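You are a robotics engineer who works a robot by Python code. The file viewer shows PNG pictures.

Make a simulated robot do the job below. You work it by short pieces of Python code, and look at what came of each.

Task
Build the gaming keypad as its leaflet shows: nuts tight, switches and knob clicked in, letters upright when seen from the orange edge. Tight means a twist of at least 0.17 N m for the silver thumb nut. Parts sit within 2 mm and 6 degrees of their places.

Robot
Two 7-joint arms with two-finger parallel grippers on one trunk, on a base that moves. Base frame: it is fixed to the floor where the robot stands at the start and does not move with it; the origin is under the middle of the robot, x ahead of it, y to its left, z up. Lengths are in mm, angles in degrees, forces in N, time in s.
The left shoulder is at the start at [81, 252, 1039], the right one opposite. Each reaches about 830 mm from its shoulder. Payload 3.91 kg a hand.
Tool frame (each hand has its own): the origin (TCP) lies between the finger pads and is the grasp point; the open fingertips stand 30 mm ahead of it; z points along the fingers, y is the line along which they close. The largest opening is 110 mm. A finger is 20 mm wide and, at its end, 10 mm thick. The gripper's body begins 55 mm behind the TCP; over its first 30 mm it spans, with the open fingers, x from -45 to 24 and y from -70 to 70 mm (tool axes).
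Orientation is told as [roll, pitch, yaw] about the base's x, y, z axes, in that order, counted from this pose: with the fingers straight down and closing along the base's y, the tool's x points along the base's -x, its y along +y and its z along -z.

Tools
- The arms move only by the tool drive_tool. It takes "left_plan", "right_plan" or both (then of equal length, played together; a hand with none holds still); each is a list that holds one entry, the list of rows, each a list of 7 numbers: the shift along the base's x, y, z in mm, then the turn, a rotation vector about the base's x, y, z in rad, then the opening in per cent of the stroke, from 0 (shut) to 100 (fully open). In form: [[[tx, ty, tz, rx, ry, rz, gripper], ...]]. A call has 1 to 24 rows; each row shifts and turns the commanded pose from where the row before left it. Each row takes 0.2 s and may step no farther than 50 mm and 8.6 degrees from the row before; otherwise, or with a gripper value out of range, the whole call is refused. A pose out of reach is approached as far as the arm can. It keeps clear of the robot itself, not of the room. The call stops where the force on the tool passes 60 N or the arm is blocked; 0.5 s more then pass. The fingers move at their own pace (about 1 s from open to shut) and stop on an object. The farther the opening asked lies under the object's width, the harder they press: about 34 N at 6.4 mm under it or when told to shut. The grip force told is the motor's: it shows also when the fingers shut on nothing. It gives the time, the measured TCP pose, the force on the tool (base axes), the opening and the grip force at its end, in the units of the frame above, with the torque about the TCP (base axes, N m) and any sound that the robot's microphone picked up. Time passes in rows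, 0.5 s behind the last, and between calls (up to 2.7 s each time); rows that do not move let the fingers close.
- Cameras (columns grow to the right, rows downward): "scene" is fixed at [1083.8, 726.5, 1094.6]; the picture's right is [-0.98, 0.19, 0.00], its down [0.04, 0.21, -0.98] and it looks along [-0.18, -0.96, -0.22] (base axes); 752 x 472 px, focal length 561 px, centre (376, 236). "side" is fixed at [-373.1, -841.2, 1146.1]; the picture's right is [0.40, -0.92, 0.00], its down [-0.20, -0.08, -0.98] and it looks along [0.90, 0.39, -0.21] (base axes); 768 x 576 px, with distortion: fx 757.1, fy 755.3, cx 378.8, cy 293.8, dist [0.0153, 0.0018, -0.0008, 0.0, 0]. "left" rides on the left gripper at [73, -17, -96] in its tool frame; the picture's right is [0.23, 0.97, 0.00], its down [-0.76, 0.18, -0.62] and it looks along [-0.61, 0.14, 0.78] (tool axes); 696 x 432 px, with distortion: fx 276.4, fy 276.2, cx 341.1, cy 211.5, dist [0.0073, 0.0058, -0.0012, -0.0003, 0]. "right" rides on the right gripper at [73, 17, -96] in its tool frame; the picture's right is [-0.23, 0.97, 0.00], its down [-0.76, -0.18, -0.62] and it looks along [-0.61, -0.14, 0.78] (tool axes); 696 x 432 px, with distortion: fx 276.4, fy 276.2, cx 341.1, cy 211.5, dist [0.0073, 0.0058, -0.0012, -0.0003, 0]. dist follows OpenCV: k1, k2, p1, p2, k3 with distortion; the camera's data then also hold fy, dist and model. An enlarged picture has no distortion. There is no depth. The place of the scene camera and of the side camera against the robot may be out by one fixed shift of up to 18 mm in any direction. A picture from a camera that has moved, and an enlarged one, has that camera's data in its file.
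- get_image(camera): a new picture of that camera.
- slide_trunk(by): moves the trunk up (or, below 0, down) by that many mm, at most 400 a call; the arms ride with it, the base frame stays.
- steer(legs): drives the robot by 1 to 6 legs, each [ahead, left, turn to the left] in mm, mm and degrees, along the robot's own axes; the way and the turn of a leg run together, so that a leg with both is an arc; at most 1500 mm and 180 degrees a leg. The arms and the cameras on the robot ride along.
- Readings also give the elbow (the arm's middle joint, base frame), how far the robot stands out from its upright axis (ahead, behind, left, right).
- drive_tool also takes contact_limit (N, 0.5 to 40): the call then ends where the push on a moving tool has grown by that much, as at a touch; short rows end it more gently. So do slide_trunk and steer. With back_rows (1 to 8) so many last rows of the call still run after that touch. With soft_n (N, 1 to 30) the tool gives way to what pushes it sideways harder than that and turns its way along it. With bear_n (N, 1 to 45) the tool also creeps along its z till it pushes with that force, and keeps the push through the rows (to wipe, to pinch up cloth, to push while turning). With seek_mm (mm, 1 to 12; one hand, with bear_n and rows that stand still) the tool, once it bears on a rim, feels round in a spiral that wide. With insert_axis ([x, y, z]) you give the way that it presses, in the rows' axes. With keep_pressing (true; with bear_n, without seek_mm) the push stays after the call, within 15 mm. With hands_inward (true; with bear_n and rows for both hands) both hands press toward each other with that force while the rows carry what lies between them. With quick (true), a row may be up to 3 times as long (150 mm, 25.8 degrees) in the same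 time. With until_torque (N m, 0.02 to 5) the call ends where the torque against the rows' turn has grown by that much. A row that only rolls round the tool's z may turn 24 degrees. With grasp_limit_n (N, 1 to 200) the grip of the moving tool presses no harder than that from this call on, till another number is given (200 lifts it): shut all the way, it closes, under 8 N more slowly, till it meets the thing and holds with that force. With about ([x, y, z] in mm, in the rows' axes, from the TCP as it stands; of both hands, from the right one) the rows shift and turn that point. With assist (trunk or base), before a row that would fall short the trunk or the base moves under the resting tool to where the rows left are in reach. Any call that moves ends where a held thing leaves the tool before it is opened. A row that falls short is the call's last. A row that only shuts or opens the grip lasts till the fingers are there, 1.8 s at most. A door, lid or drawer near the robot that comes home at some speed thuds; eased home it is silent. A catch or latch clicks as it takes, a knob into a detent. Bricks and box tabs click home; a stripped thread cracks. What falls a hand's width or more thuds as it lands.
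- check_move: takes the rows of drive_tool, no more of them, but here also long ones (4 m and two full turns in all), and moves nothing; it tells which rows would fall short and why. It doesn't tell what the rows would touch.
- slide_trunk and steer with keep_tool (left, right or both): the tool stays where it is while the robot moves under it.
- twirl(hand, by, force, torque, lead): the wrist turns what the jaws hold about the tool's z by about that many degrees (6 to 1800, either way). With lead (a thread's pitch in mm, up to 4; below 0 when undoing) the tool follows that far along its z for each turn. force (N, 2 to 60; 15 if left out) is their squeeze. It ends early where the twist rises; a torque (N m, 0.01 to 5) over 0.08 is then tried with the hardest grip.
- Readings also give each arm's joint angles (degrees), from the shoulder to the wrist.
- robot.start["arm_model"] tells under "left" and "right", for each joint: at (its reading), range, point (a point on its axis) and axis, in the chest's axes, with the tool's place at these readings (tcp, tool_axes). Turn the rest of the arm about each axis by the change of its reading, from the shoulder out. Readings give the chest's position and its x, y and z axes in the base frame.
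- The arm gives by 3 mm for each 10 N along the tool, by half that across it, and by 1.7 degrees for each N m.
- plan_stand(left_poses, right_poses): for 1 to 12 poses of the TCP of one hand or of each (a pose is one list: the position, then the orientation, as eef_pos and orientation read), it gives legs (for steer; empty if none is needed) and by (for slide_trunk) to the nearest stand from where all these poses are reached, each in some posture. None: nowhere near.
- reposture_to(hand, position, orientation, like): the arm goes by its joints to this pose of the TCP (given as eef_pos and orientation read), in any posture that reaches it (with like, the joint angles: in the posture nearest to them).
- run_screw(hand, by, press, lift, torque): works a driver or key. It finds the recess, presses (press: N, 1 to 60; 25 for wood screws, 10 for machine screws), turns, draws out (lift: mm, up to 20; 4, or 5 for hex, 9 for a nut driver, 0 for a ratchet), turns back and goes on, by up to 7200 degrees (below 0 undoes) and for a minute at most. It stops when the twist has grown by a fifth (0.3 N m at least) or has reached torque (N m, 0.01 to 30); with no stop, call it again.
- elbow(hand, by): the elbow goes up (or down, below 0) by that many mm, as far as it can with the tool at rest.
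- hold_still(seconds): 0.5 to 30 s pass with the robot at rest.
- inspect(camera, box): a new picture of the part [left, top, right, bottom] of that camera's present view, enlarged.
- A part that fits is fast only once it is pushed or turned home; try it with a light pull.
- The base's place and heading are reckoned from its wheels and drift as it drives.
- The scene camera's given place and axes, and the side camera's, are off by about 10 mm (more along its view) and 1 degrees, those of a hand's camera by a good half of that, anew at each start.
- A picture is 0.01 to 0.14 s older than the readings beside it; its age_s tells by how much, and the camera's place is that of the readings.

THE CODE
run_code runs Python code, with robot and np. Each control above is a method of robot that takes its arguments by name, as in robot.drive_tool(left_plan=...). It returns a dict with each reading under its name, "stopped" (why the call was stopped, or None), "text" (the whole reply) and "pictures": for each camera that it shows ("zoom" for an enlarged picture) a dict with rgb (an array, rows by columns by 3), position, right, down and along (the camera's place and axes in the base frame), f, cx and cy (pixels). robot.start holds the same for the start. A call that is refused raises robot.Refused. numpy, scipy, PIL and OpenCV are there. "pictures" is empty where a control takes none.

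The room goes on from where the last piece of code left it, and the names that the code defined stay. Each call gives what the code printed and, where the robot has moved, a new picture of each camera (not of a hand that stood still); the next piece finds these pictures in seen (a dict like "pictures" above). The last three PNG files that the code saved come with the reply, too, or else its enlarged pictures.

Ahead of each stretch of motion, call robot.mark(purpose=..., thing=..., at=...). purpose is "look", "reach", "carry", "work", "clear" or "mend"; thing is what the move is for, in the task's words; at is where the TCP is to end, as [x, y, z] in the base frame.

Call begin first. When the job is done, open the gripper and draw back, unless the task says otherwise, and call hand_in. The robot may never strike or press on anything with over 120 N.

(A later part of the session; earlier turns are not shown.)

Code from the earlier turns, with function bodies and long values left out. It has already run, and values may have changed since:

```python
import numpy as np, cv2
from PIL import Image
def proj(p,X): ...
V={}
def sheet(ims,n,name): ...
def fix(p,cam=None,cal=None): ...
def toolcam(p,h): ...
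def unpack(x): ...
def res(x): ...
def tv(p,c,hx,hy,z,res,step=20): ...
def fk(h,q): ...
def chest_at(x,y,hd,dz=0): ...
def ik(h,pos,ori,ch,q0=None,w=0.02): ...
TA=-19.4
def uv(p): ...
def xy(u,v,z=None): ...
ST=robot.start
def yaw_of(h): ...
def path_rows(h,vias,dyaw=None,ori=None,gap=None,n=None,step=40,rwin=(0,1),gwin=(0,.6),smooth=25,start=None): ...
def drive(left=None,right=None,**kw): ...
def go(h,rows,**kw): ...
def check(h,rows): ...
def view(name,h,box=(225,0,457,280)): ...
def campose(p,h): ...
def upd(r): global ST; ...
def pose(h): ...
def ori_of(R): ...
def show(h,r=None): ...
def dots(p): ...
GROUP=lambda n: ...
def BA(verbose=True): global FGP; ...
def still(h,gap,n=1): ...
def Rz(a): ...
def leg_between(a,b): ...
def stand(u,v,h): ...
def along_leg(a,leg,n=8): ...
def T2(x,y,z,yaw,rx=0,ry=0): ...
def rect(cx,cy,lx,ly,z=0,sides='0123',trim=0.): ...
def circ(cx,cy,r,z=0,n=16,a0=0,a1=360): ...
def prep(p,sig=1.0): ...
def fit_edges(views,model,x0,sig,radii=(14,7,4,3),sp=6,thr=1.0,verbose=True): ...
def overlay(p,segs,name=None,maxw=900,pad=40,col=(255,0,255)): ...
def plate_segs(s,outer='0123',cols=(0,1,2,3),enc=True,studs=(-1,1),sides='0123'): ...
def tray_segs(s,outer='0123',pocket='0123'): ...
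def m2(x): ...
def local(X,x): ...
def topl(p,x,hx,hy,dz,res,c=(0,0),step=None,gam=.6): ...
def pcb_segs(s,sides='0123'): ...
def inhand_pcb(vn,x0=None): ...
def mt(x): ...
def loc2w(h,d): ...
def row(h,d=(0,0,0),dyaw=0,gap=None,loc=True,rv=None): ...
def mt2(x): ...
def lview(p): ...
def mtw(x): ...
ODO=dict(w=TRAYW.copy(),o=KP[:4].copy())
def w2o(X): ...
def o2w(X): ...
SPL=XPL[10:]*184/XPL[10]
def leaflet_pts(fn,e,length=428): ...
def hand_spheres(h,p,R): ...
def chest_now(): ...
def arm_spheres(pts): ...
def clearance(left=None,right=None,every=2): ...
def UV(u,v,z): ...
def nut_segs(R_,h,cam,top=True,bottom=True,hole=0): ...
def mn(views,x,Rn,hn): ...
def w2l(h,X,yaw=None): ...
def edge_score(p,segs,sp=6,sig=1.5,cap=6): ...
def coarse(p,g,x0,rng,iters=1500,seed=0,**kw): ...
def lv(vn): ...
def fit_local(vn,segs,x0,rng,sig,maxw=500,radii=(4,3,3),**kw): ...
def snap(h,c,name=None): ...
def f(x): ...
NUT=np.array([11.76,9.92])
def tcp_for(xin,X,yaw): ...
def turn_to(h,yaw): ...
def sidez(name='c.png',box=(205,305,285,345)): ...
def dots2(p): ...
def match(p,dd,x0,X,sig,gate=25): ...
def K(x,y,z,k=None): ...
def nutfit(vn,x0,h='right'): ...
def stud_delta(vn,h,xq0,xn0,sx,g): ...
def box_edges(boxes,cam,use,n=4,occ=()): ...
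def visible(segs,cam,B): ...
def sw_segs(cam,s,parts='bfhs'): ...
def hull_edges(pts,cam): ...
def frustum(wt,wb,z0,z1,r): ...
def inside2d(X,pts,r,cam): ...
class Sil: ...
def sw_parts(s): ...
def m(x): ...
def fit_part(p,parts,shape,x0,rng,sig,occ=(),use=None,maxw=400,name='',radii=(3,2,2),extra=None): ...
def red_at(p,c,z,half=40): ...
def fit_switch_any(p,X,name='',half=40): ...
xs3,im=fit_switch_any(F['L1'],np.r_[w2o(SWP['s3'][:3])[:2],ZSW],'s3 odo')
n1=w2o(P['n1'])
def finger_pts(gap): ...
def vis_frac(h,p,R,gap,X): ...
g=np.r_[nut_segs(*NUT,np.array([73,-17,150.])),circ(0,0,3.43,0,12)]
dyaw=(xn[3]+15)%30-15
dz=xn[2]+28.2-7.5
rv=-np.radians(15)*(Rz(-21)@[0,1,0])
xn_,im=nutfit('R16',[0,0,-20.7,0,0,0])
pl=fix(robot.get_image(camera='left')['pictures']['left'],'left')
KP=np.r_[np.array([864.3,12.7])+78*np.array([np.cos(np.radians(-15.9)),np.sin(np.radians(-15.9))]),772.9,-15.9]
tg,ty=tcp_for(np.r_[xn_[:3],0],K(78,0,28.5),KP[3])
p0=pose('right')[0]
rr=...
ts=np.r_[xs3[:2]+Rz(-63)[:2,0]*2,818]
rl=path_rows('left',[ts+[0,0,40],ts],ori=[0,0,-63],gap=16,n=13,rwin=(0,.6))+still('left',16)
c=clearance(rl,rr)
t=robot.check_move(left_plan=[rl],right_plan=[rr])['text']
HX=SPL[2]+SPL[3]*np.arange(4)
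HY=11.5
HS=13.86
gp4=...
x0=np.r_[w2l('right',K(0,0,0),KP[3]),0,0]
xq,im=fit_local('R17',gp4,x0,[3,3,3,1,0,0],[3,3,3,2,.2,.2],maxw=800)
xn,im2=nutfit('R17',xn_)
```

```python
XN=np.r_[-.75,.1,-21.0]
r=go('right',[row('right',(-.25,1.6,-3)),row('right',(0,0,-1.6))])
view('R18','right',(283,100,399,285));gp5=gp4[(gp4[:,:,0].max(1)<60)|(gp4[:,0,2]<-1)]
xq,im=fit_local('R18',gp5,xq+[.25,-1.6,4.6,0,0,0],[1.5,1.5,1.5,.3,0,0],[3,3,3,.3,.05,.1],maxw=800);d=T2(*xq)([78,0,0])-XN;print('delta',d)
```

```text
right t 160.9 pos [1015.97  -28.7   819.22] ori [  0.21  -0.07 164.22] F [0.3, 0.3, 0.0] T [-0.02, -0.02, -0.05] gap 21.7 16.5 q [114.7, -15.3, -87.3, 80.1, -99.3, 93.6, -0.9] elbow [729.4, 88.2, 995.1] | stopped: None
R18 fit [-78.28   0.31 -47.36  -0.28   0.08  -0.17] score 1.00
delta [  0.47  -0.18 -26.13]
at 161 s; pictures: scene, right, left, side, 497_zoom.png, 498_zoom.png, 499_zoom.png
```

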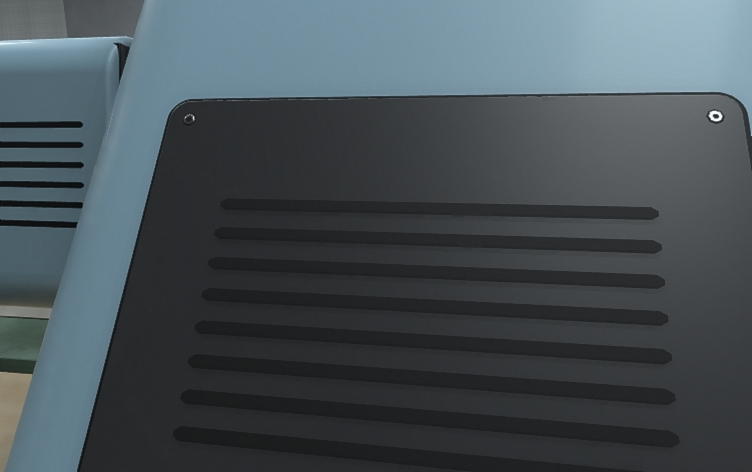

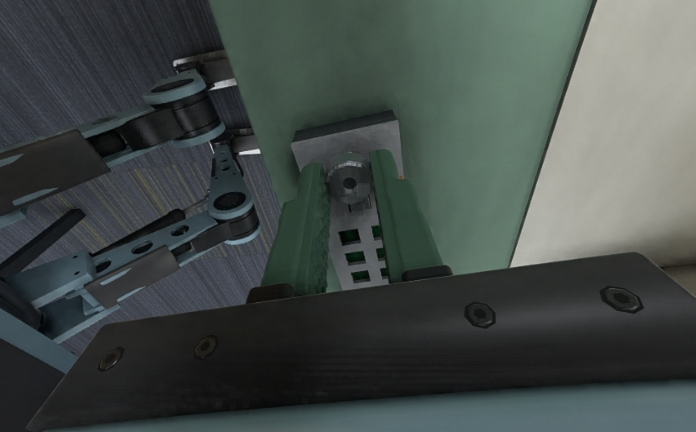

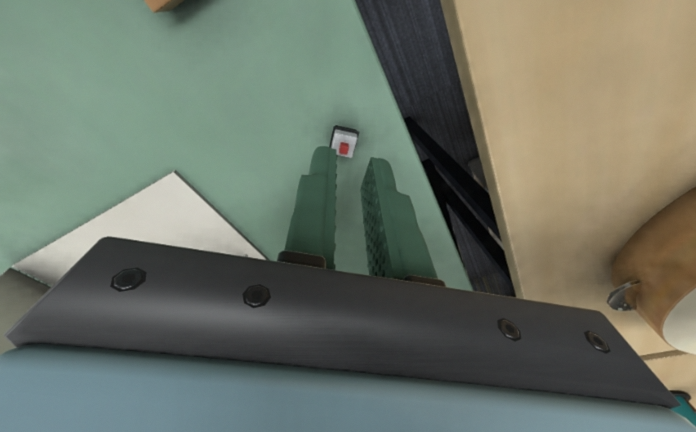

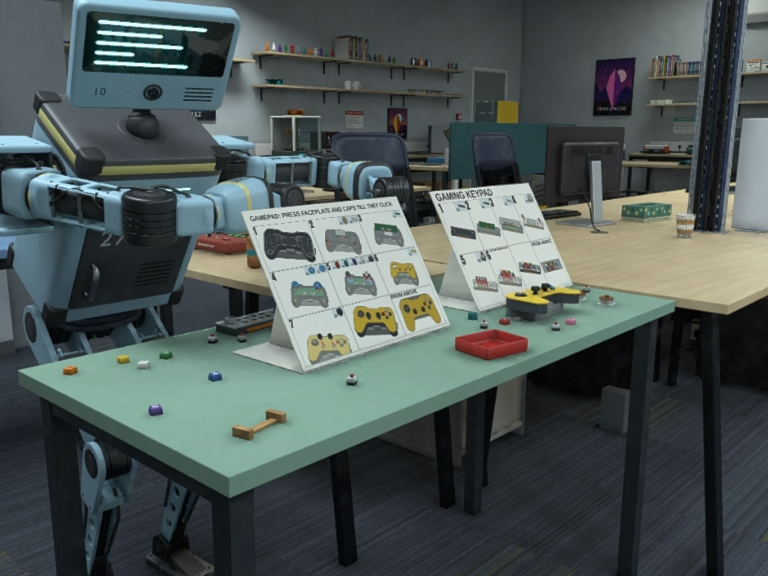

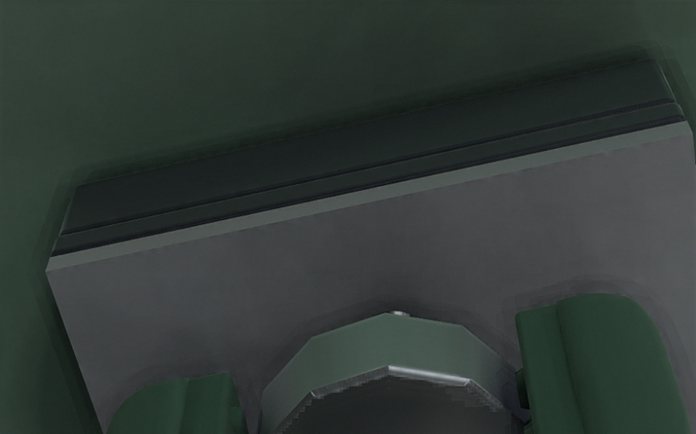

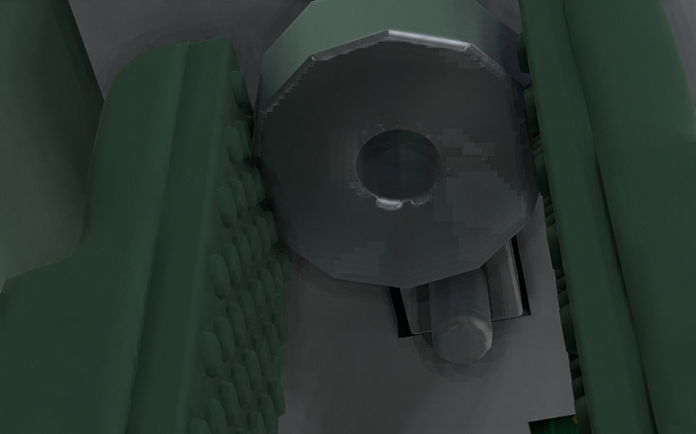

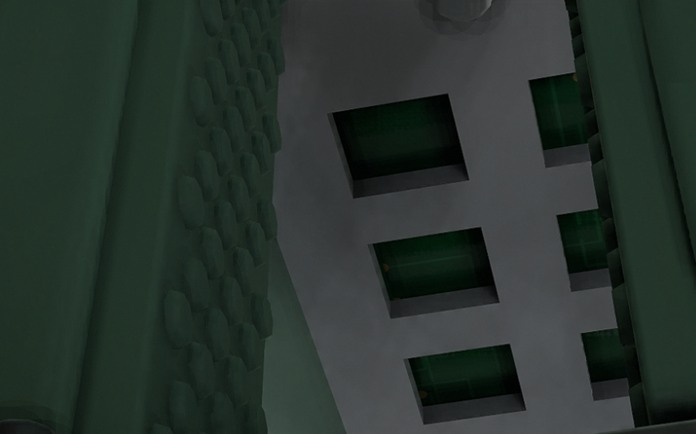

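```python
z0=pose('right')[0][2]
r=go('right',[row('right',(.47,-.18,-.3))]+[row('right',(0,0,-1.5))]*7,contact_limit=3)
print('sank',z0-pose('right')[0][2])
ab=loc2w('right',[XN[0],XN[1],XN[2]-8]);rows=[row('right',(0,0,0),-8.4) for _ in range(17)]
c=clearance(right=[list(r_) for r_ in rows])
robot.mark(purpose='work',thing='second silver thumb nut',at=list(map(float,pose('right')[0])))
r=go('right',rows,about=list(map(float,ab)),bear_n=4,until_torque=0.12)
print('sank',z0-pose('right')[0][2])
view('R19','right',(225,20,457,285));Image.fromarray((255*(V['R19']['rgb']/255)**.6).astype(np.uint8)).resize((928,1060)).save('a.png')
```

```text
STOPPED stopped in row 5 (right hand): the force on the tool changed by as much as was asked; the commanded pose now lies on the row's line, as far along as the tool got
right t 162.5 pos [1016.5   -30.01  816.86] ori [  0.2   -0.1  164.26] F [-0.2, 0.5, 0.1] T [0.02, 0.0, 0.0] gap 21.7 16.3 q [114.4, -15.3, -87.7, 79.9, -99.6, 93.2, -1.1] elbow [731.3, 88.4, 994.2] | stopped: stopped in row 5 (right hand): the force on the tool changed by as much as was asked; the commanded pose now lies on the row's line, as far along as the tool got
sank 2.3598006225305426
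clearance {'left': (50, 0, 25), 'right': (94, 8, 15), 'between': (173, 0)} q end {'left': [114.0, 98.0, -88.0, 112.0, -92.0, 83.0, -117.0], 'right': [106.0, -16.0, -79.0, 80.0, -109.0, 102.0, 139.0]}
right t 166.4 pos [1016.22  -30.11  809.18] ori [ 0.01 -0.07 21.11] F [1.5, -1.2, 2.0] T [0.01, -0.07, 0.02] gap 21.7 16.0 q [106.2, -15.8, -81.0, 79.7, -109.0, 100.0, 139.7] elbow [738.3, 95.2, 956.1] | stopped: None
sank 10.044162294684725
at 166 s; pictures: scene, right, side, a.png
```

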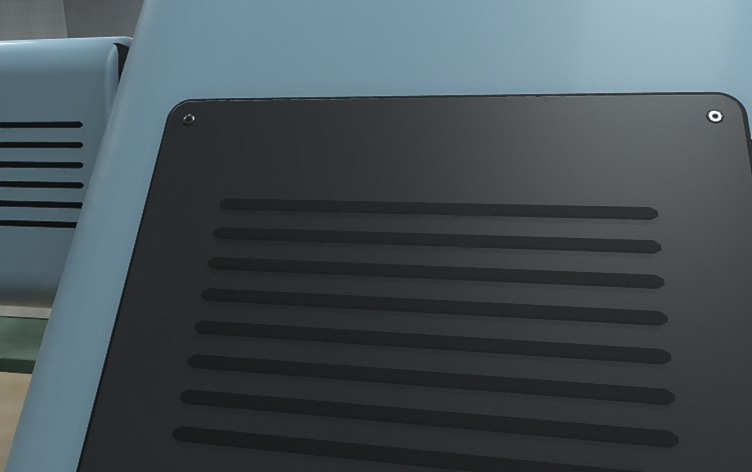

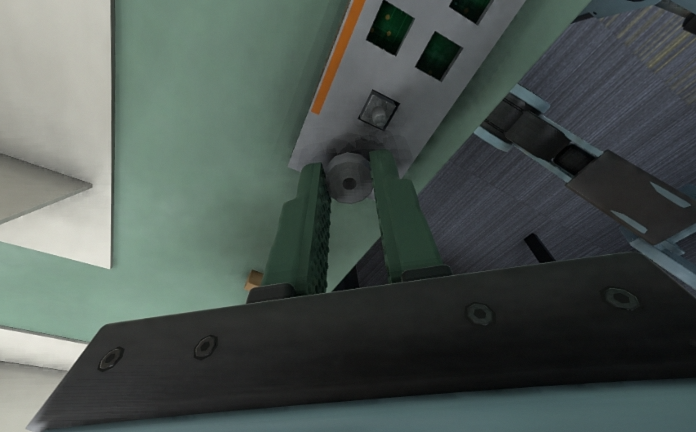

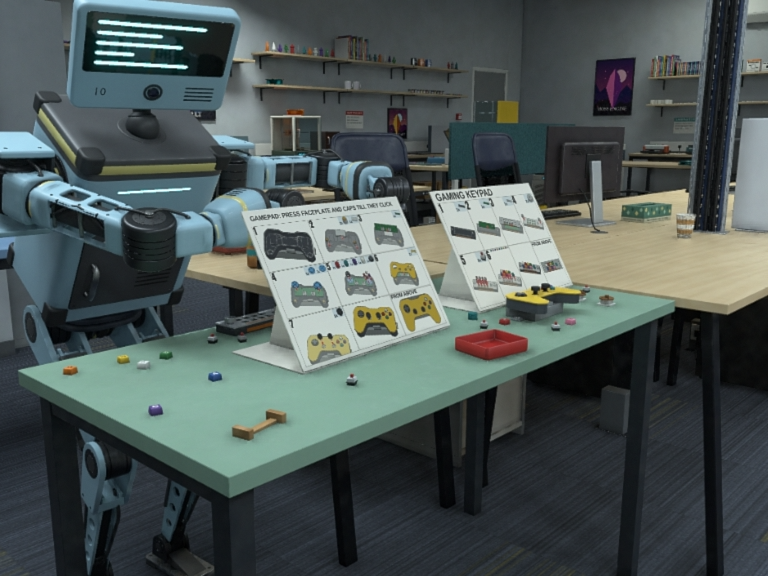

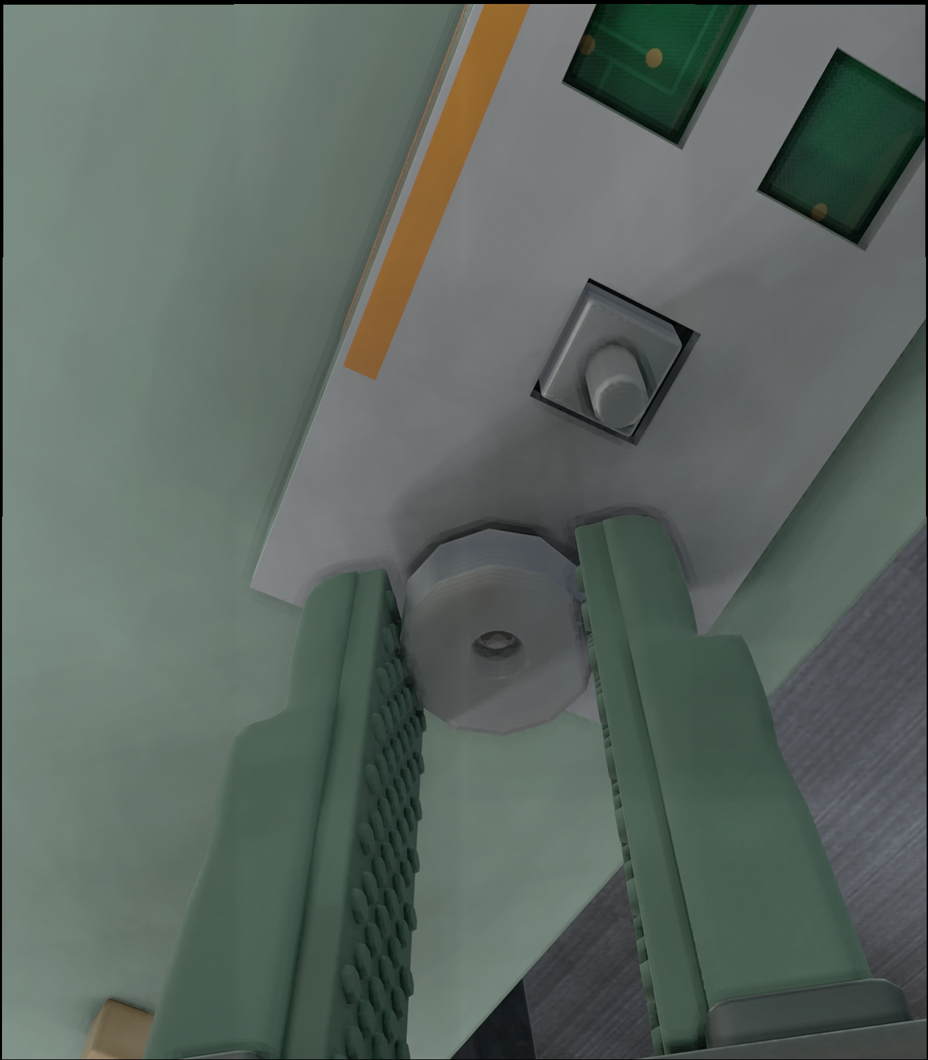

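```python
def roll(h,deg,n,gap=None):   # deg>0: clockwise seen from above
    ax=pose(h)[1][:,2];return [row(h,gap=gap,rv=ax*np.radians(deg/n)) for _ in range(n)]
def stroke(h,deg=262,shift=(0,0,-.72),lim=0.07):
    n=int(np.ceil(deg/23.9))
    r=drive(**{h:[row(h,gap=27),row(h,shift,gap=27)]+roll(h,-deg,n,27)+[row(h,gap=27),row(h,gap=0)]})
    g1=ST[h+'_finger_gap'];q1=ST[h+'_joint angles'][6]
    if r['stopped']: return r
    r=drive(**{h:roll(h,deg,n)},until_torque=lim)
    print('t',ST['time_s'],'gap',g1,'j7',q1,'->',ST[h+'_joint angles'][6],'z',pose(h)[0].round(1),'F',ST[h+'_force'],'T',ST[h+'_ft_torque'],'elbow z',ST[h+'_elbow'][2],r['stopped']);return r
check('right',[row('right',gap=27)]+roll('right',-262,11,27))
clearance(right=roll('right',-262,11,27))
r=stroke('right',shift=(-.75,.1,.3))
Image.fromarray(robot.get_image(camera='right')['pictures']['right']['rgb'][:220,220:480]).save('a.png')
```

```text
every row is in reach
clearance {'left': (50, 0, 25), 'right': (98, 2, 15), 'between': (162, 6)} q end {'left': [114.0, 98.0, -88.0, 112.0, -92.0, 83.0, -117.0], 'right': [117.0, -15.0, -91.0, 80.0, -96.0, 89.0, -120.0]}
t 172.7 gap 22.6 j7 -120.2 -> 139.5 z [1016.6  -30.1  806.5] F [0.1, 0.5, 1.4] T [-0.02, -0.02, 0.01] elbow z 954.8 None
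at 173 s; pictures: scene, side, a.png
```

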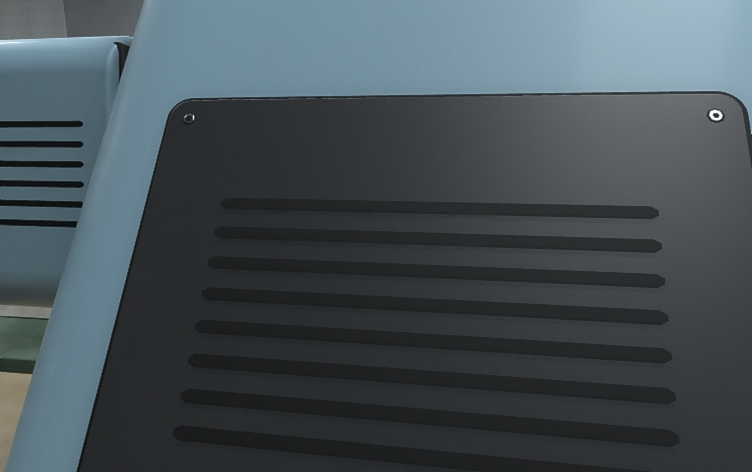

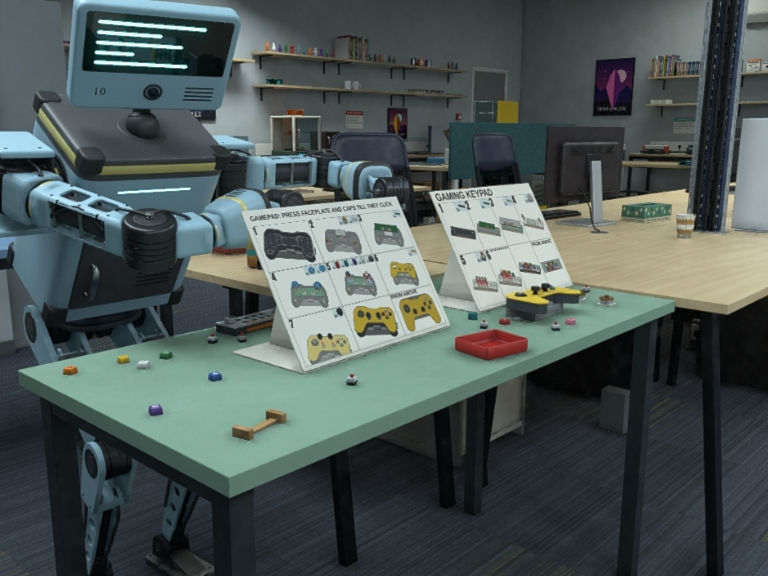

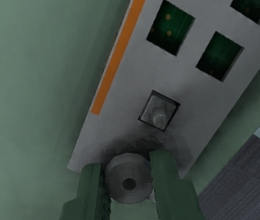

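```python
gp6=np.array(rect(SPL[6],0,SPL[7],SPL[7],0,'123',.7)+rect(HX[3],-HY,HS,HS,0,'0',.7)+rect(HX[3],HY,HS,HS,0,'023',.7)+[[[90,-29,0],[20,-29,0]],[[78,29,0],[40,29,0]]])
def nut2_state(vn,xq0=None):
    view(vn,'right',(262,20,457,215))
    x0=np.r_[w2l('right',K(0,0,0),KP[3]),0,0] if xq0 is None else xq0
    xq,im=fit_local(vn,gp6,x0,[3,3,3,3,0,0],[3,3,3,2,.1,.1],maxw=600);s_=T2(*xq)([78,0,0])
    g=np.r_[nut_segs(*NUT,np.array([73,-17,120.])),circ(0,0,3.43,0,12)];g=g[np.abs(g[:,:,1].mean(1))<8]
    xn,im2=fit_local(vn,g,[s_[0],s_[1],s_[2]+15,0,0,0],[.3,.3,3,15,0,0],[.2,.2,2,5,0,0],sp=3,thr=.4)
    print('stud',s_,'nut top over plate',xn[2]-s_[2],'keypad yaw',(xq[3]+ori_of(pose('right')[1])[2]+360)%360-180);sheet([im,im2],2,'a.png');return xq,xn,s_
xq,xn,s_=nut2_state('R20')
```

```text
R20 fit [ 62.85 -47.92 -33.93 142.39  -0.    -0.05] score 0.96
R20 fit [  0.76  -0.06 -17.61   9.03   0.     0.  ] score 0.77
stud [  1.06  -0.32 -33.86] nut top over plate 16.259736777520477 keypad yaw -16.351988162374255
at 173 s; pictures: a.png
```

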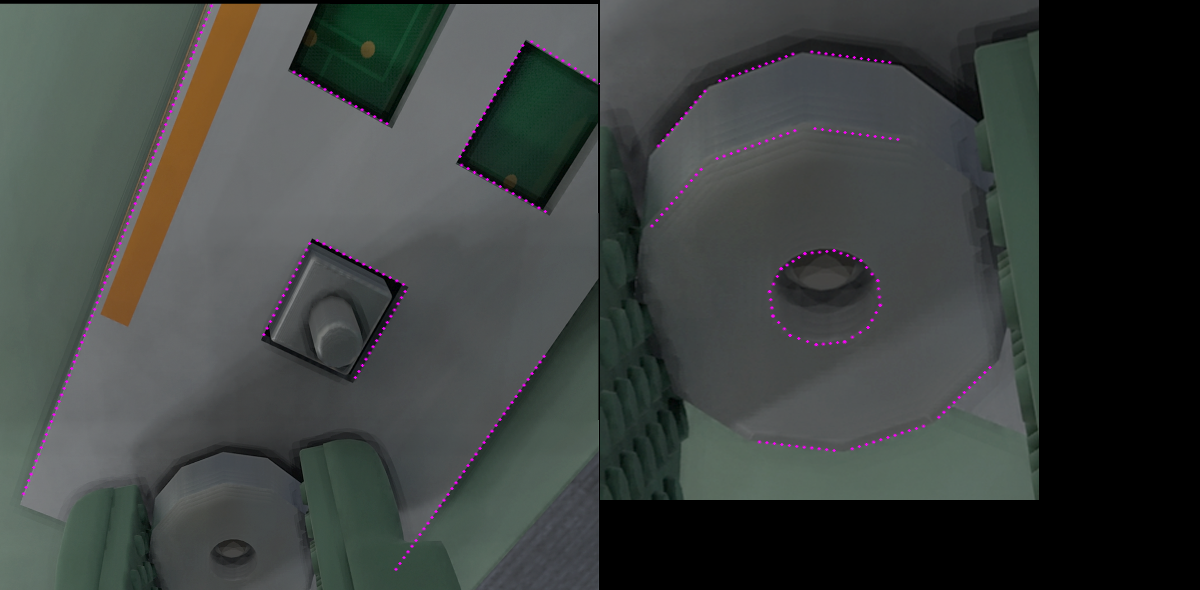

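```python
for i in range(3):
    r=stroke('right',shift=(.6,-.1,0) if i==0 else (0,0,0))
    if r['stopped']: break
xq,xn,s_=nut2_state('R21',None)
```

```text
t 179.2 gap 22.8 j7 -120.0 -> 140.5 z [1016.3  -30.7  806.3] F [2.0, -2.6, 2.0] T [0.02, -0.04, 0.03] elbow z 966.4 None
t 185.6 gap 23.2 j7 -119.8 -> 140.6 z [1015.9  -31.   807.6] F [-2.6, 1.0, -0.1] T [0.04, 0.12, 0.04] elbow z 965.0 None
t 192.4 gap 22.9 j7 -119.4 -> 141.1 z [1016.   -29.3  807.6] F [-0.2, 0.2, 0.5] T [0.02, 0.04, -0.04] elbow z 966.0 None
R21 fit [ 62.48 -48.01 -32.64 142.46  -0.1    0.14] score 0.95
R21 fit [  0.1   -0.01 -19.6   -7.44   0.     0.  ] score 0.77
stud [  0.63  -0.49 -32.84] nut top over plate 13.232753383089463 keypad yaw -16.33067777643066
at 192 s; pictures: scene, side, a.png
```

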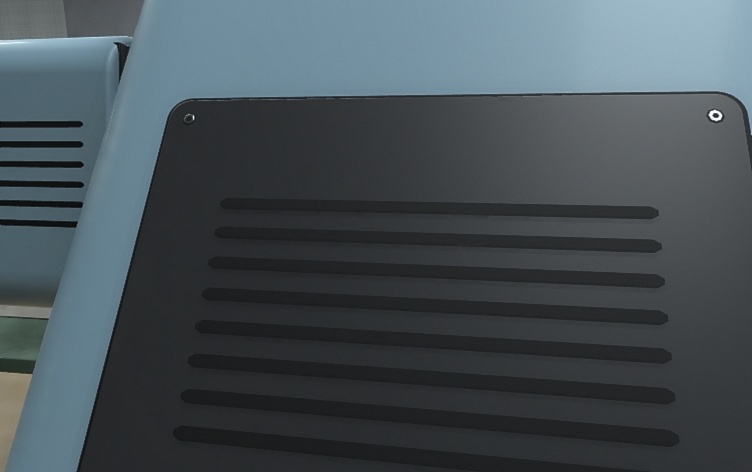

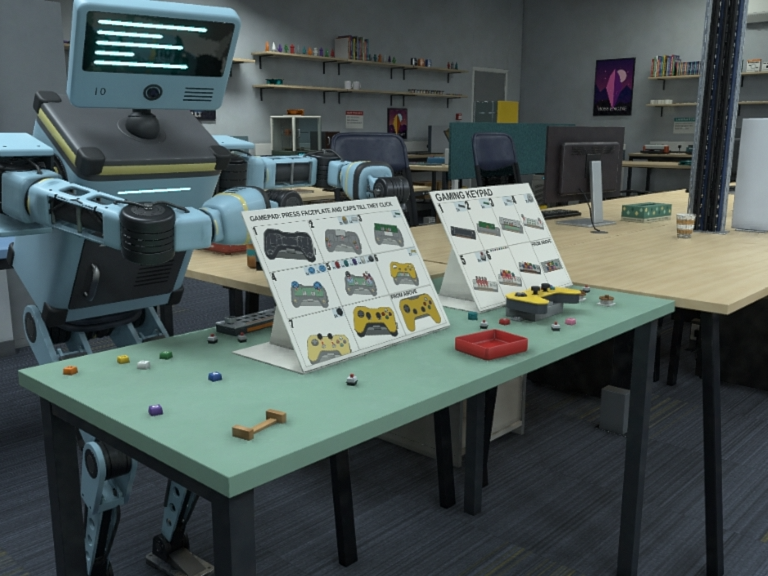

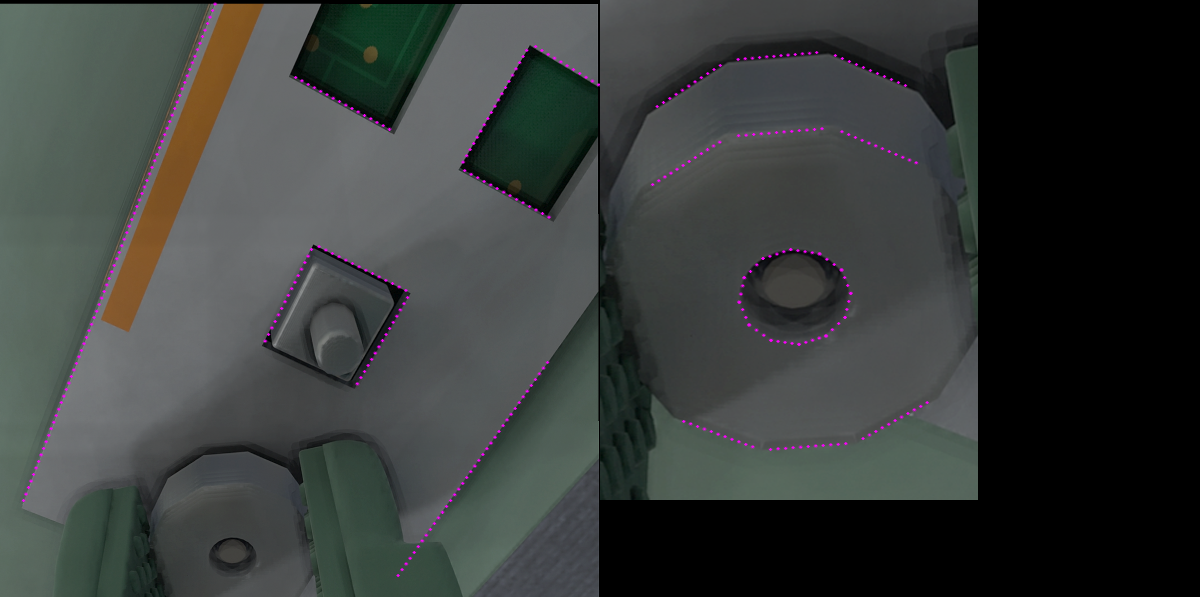

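```python
def slow_stroke(h,back=262,fwd=262,lim=.07):
    n=int(np.ceil(back/23.9))
    r=drive(**{h:[row(h,gap=27)]+roll(h,-back,n,27)+[row(h,gap=27),row(h,gap=0)]})
    r=drive(**{h:roll(h,fwd,24)},until_torque=lim);show(h);return r
r=slow_stroke('right')
print([l for l in r['text'].split('\n') if not l.startswith(('left','right','chest'))])
pr=fix(robot.get_image(camera='right')['pictures']['right'],'right');im=pr['rgb'].copy()
for a,b in T2(*KP)(np.array(rect(0,0,184,58))): 
    q=proj(pr,np.linspace(a,b,60));[cv2.circle(im,(int(u),int(v)),1,(255,0,255),-1) for u,v in q if 0<u<696 and 0<v<300]
Image.fromarray(im).save('a.png')
```

```text
right t 201.5 pos [1015.38  -28.69  808.97] ori [-1.38 -0.41 21.25] F [3.4, -2.2, 0.3] T [0.03, -0.02, 0.0] gap 21.8 15.8 q [109.4, -14.6, -84.2, 81.4, -105.7, 95.7, 141.3] elbow [729.7, 94.2, 969.3] | stopped: None
['time_s: 201.5', 'trunk travel left (down, up): [-304.0, 210.0]', 'robot x, y, heading: [998.3, 400.0, -111.6]', 'stands out: [464.0, 315.0, 645.0, 319.0]']
at 201 s; pictures: scene, side, a.png
```

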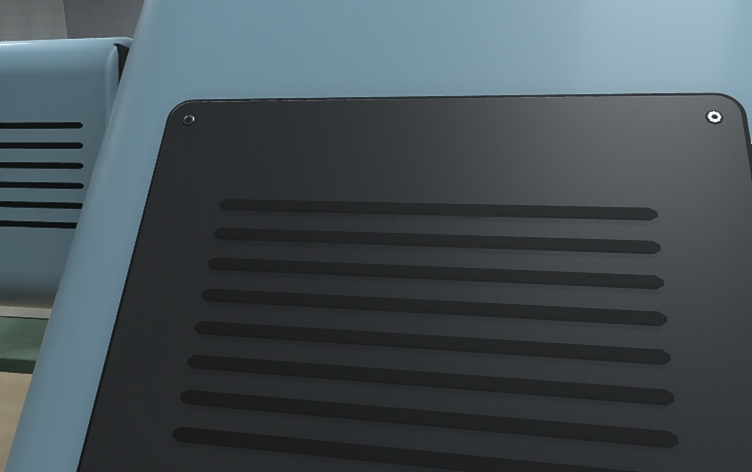

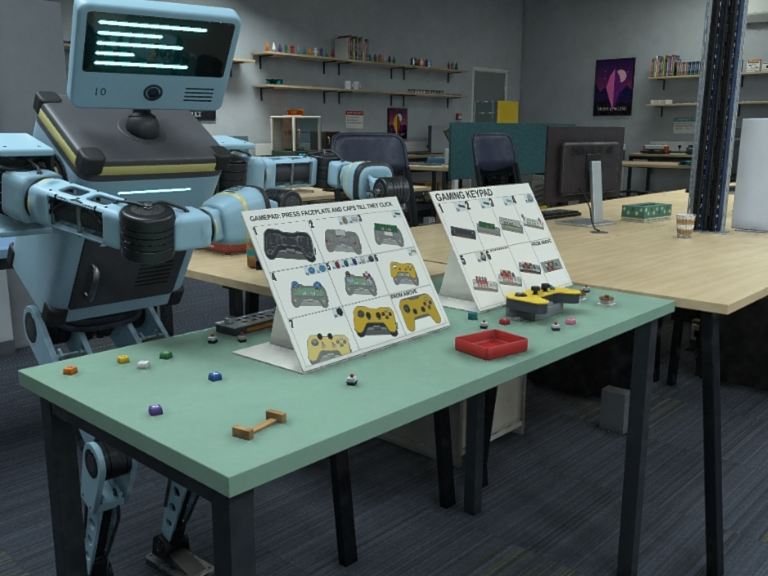

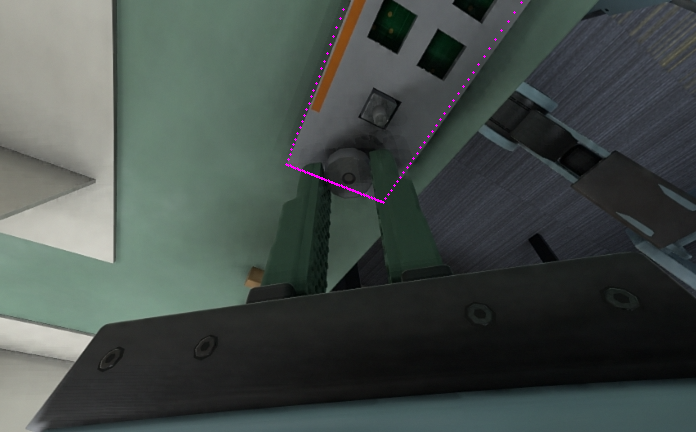

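```python
view('R22','right',(262,20,457,215));p=fix(V['R22'])
xw=fit_edges([p],lambda x:[T2(*x)(gp6)],coarse(p,gp6,np.r_[KP[:3],-16.3,0,0],[3,3,3,1,0,0])[0],[3,3,3,2,.1,.1],radii=(4,3,3))
sw_=T2(*xw)([78,0,0]);print('stud',sw_,'local',w2l('right',sw_+[0,0,10]))
g=np.r_[nut_segs(*NUT,np.array([73,-17,120.])),circ(0,0,3.43,0,12)];g=g[np.abs(g[:,:,1].mean(1))<8];s_=w2l('right',sw_+[0,0,13.5])
xn,im2=fit_local('R22',g,[*s_,0,0,0],[.5,.5,2,15,0,0],[.3,.3,2,5,0,0],sp=3,thr=.4)
sheet([overlay(p,T2(*xw)(gp6),maxw=500),im2],2,'a.png')
```

```text
n [412] med|r| 0.15 
 x [939.42  -7.   773.94 -16.87   0.     0.04] 
 sd [0.01 0.02 0.08 0.02 0.09 0.08]
stud [1014.06  -29.63  773.88] local [  1.74  -0.21 -25.08]
R22 fit [  1.38   0.   -21.84  -7.03   0.     0.  ] score 0.75
at 201 s; pictures: a.png
```

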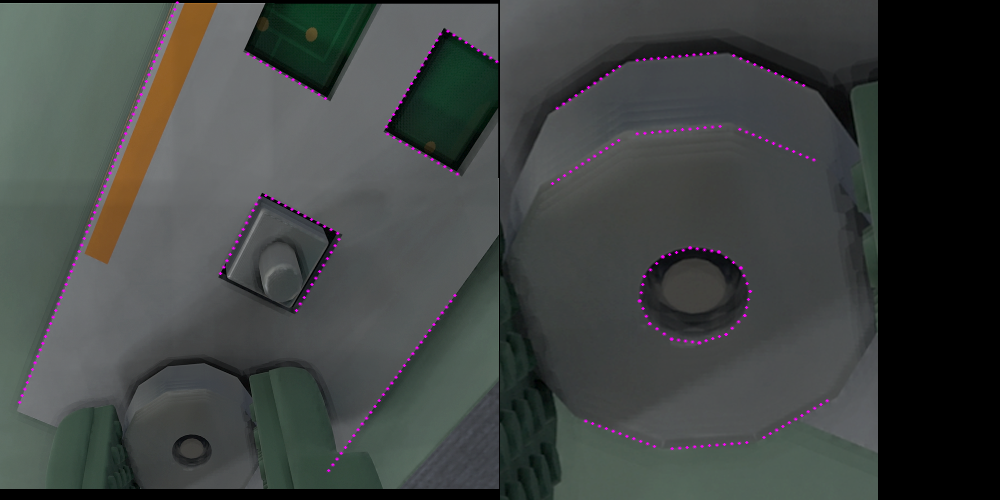

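```python
def upright_rv(h):
    z=pose(h)[1][:,2];ax=np.cross(z,[0,0,-1.]);return ax
def rollz(h,deg,n,gap=None): return [row(h,gap=gap,dyaw=-deg/n) for _ in range(n)]
d=loc2w('right',[1.55,-.1,-1.2])+[.5,-.33,0]
r=drive(right=[row('right',gap=27),row('right',d,loc=False,gap=27,rv=upright_rv('right'))]+rollz('right',-190,8,27)+[row('right',gap=27),row('right',gap=0)],grasp_limit_n=22);show('right')
r=go('right',rollz('right',144,24),until_torque=.08)
Image.fromarray(robot.get_image(camera='right')['pictures']['right']['rgb'][:300]).save('a.png')
```

```text
right t 205.1 pos [1014.21  -31.12  807.56] ori [   0.41   -0.07 -148.57] F [-0.1, 0.8, 3.1] T [-0.01, -0.03, -0.01] gap 22.3 19.2 q [117.5, -15.0, -92.0, 79.8, -95.8, 88.4, -48.0] elbow [730.0, 84.5, 1011.1] | stopped: None
STOPPED stopped in row 8 (right hand): the torque grew by the amount asked; the commanded pose is now the measured one
right t 207.4 pos [1013.78  -30.89  807.52] ori [  0.25   0.16 167.68] F [-0.5, 0.6, 1.4] T [0.02, -0.06, -0.09] gap 21.4 19.8 q [116.3, -14.9, -90.9, 79.9, -97.1, 89.6, -4.5] elbow [727.2, 89.3, 1002.3] | stopped: stopped in row 8 (right hand): the torque grew by the amount asked; the commanded pose is now the measured one
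at 207 s; pictures: scene, right, side, a.png
```

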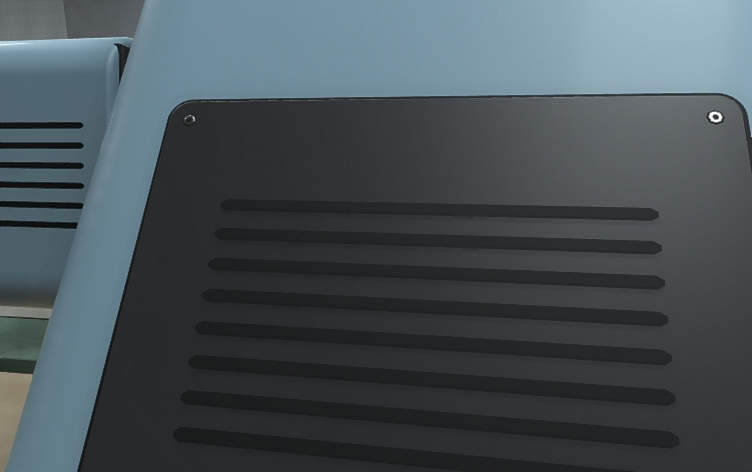

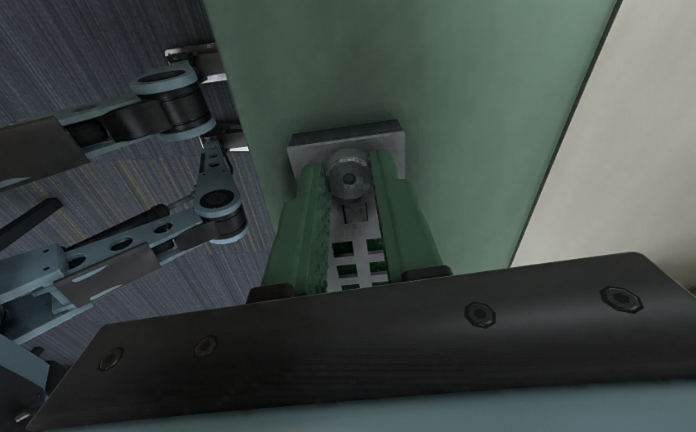

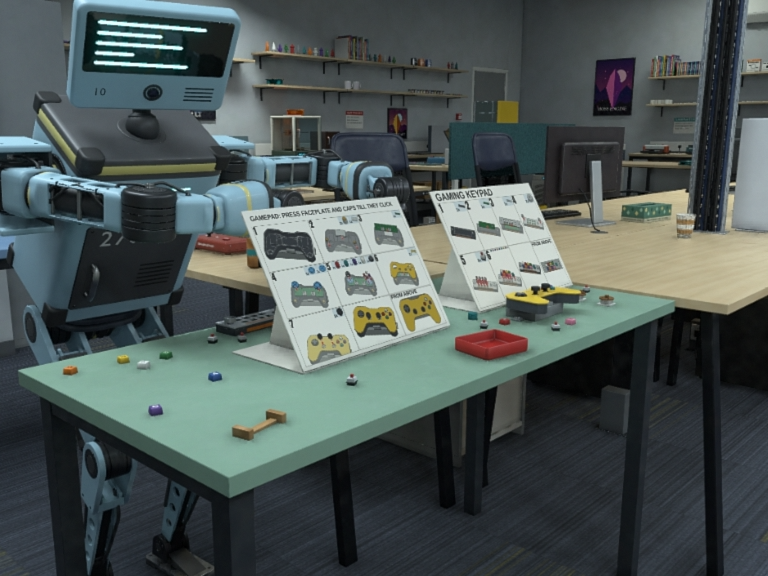

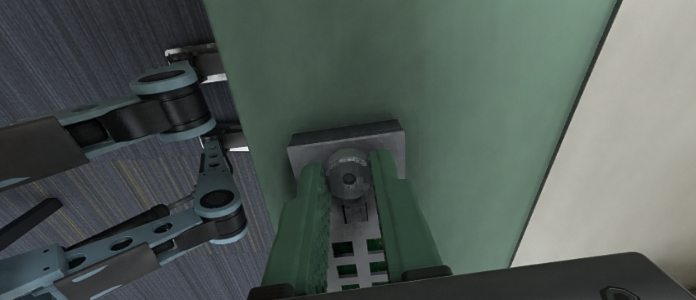

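```python
gp7=np.array(sum([rect(HX[i],HY,HS,HS,0,'023',.7) for i in(2,3)],[])+sum([rect(HX[i],-HY,HS,HS,0,'1',.7) for i in(2,3)],[])+[[[92,-28,-3],[92,28,-3]],[[91,29,0],[80,29,0]],[[91,-29,0],[72,-29,0]]])
def kp_yaw(vn,g,y0=-17,yr=8):
    view(vn,'right',(280,110,410,285))
    x0=np.r_[0,0,-33.5,(y0-ori_of(pose('right')[1])[2]+360)%360-180,0,0]
    x,im=fit_local(vn,g-[78,0,0],x0,[2,2,2,yr,0,0],[2,2,2,2,.3,.3]);Image.fromarray(im).save('a.png')
    y=(x[3]+ori_of(pose('right')[1])[2]+360)%360-180;print('keypad yaw',y);return y,x
ky,x=kp_yaw('R23',gp7)
for i in range(3): rr_=robot.get_image(camera='right');print(rr_.get('right_ft_torque'),rr_.get('right_force'))
```

```text
R23 fit [  0.91   0.04 -34.47  -4.52   0.06   0.  ] score 1.00
keypad yaw -16.835378198512444
None None
None None
None None
at 207 s; pictures: a.png
```

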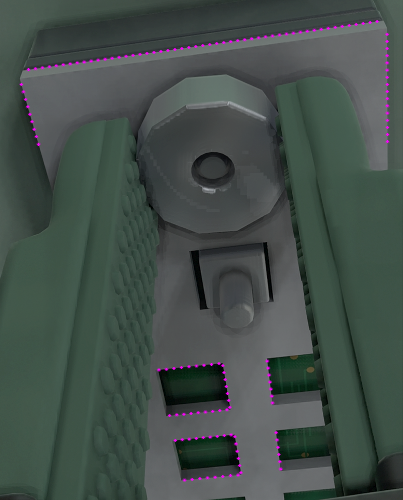

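```python
r=drive(right=[row('right',(0,0,-1.3),-1),row('right',(0,0,-1.3),-1)],grasp_limit_n=30);print(ST['right_force'],ST['right_ft_torque'],ori_of(pose('right')[1]))
for i in range(8):
    tz=ST['right_ft_torque'][2]
    if tz>=0.21: break
    r=drive(right=[row('right',dyaw=-2.0 if tz<.12 else -1.3)]);print(ST['right_force'],ST['right_ft_torque'],ori_of(pose('right')[1]),ST['right_finger_gap'],[l for l in r['text'].split('\n') if 'sound' in l or 'heard' in l])
ky,x=kp_yaw('R24',gp7)
```

```text
[-0.4, 0.3, 7.9] [-0.03, 0.04, 0.08] [  0.22   0.08 166.33]
[-1.6, 0.9, 7.3] [0.02, -0.01, 0.09] [  0.34   0.1  164.52] 21.4 []
[1.3, 0.3, 7.5] [-0.01, -0.01, 0.12] [  0.33   0.36 162.66] 21.4 []
[0.2, 1.9, 4.4] [0.04, 0.03, 0.12] [  0.37   0.26 161.55] 21.4 []
[1.7, -0.7, 2.8] [0.05, -0.05, 0.13] [  0.33   0.41 159.67] 21.4 []
[1.2, -1.3, 4.5] [-0.02, -0.02, 0.14] [  0.39   0.32 158.52] 21.4 []
[1.9, -1.7, 4.2] [-0.03, -0.04, 0.17] [  0.46   0.42 157.25] 21.4 []
[-1.1, 0.3, 4.2] [-0.01, 0.02, 0.17] [  0.16   0.02 156.  ] 21.4 []
[-1.3, -0.9, 4.3] [0.08, 0.03, 0.19] [  0.09   0.09 154.83] 21.4 []
R24 fit [  0.95  -0.08 -34.28   8.28  -0.08  -0.1 ] score 0.92
keypad yaw -16.885595846247384
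at 212 s; pictures: scene, right, side, a.png
```

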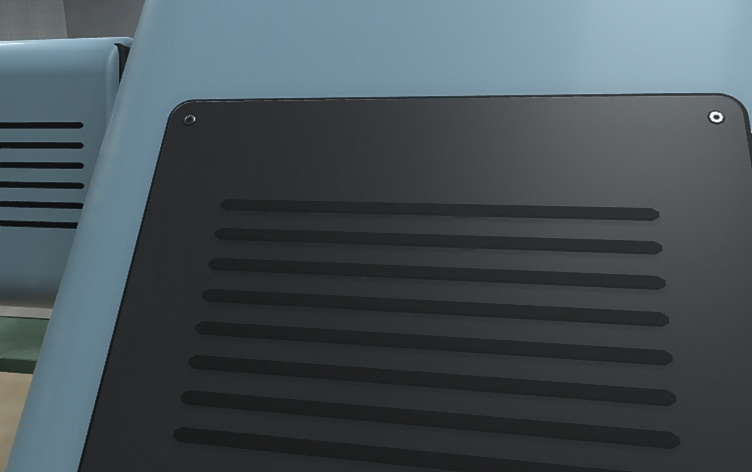

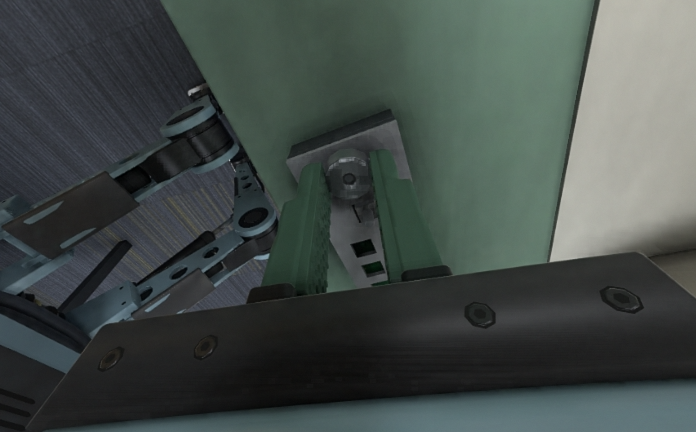

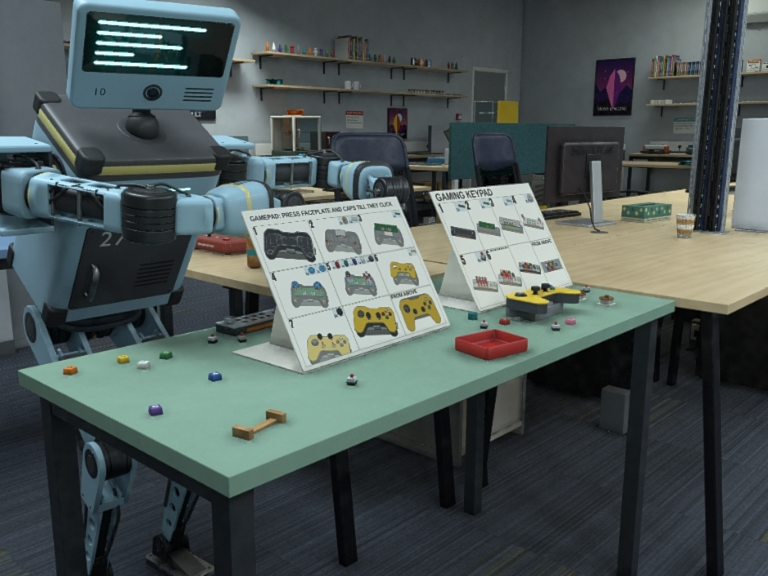

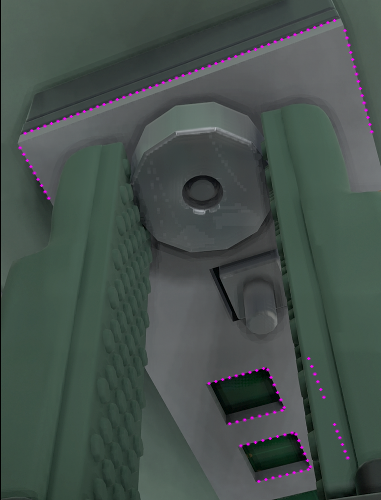

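```python
r=drive(right=[row('right',(0,0,-.4),-1.7),row('right',dyaw=-1.7),row('right',dyaw=-1.6)]);print(ST['right_force'],ST['right_ft_torque'],ori_of(pose('right')[1]))
print([l for l in r['text'].split('\n') if not l.startswith(('left','right','chest'))])
gp8=np.array(sum([rect(HX[i],-HY,HS,HS,0,'012',.7) for i in(3,)],[])+[[[92,-28,-3],[92,28,-3]],[[91,29,0],[80,29,0]],[[91,-29,0],[80,-29,0]]])
gp8=gp7[np.r_[0:6,8:11]];ky,x=kp_yaw('R25',gp8,yr=3)
```

```text
[-1.2, 0.3, 6.9] [0.02, 0.05, 0.2] [  0.29  -0.11 149.99]
['time_s: 212.4', 'trunk travel left (down, up): [-304.0, 211.0]', 'robot x, y, heading: [998.3, 400.0, -111.6]', 'stands out: [464.0, 315.0, 644.0, 320.0]']
R25 fit [  0.9   -0.09 -34.23  13.18   0.02  -0.25] score 0.91
keypad yaw -16.832776849156744
at 212 s; pictures: scene, right, side, a.png
```

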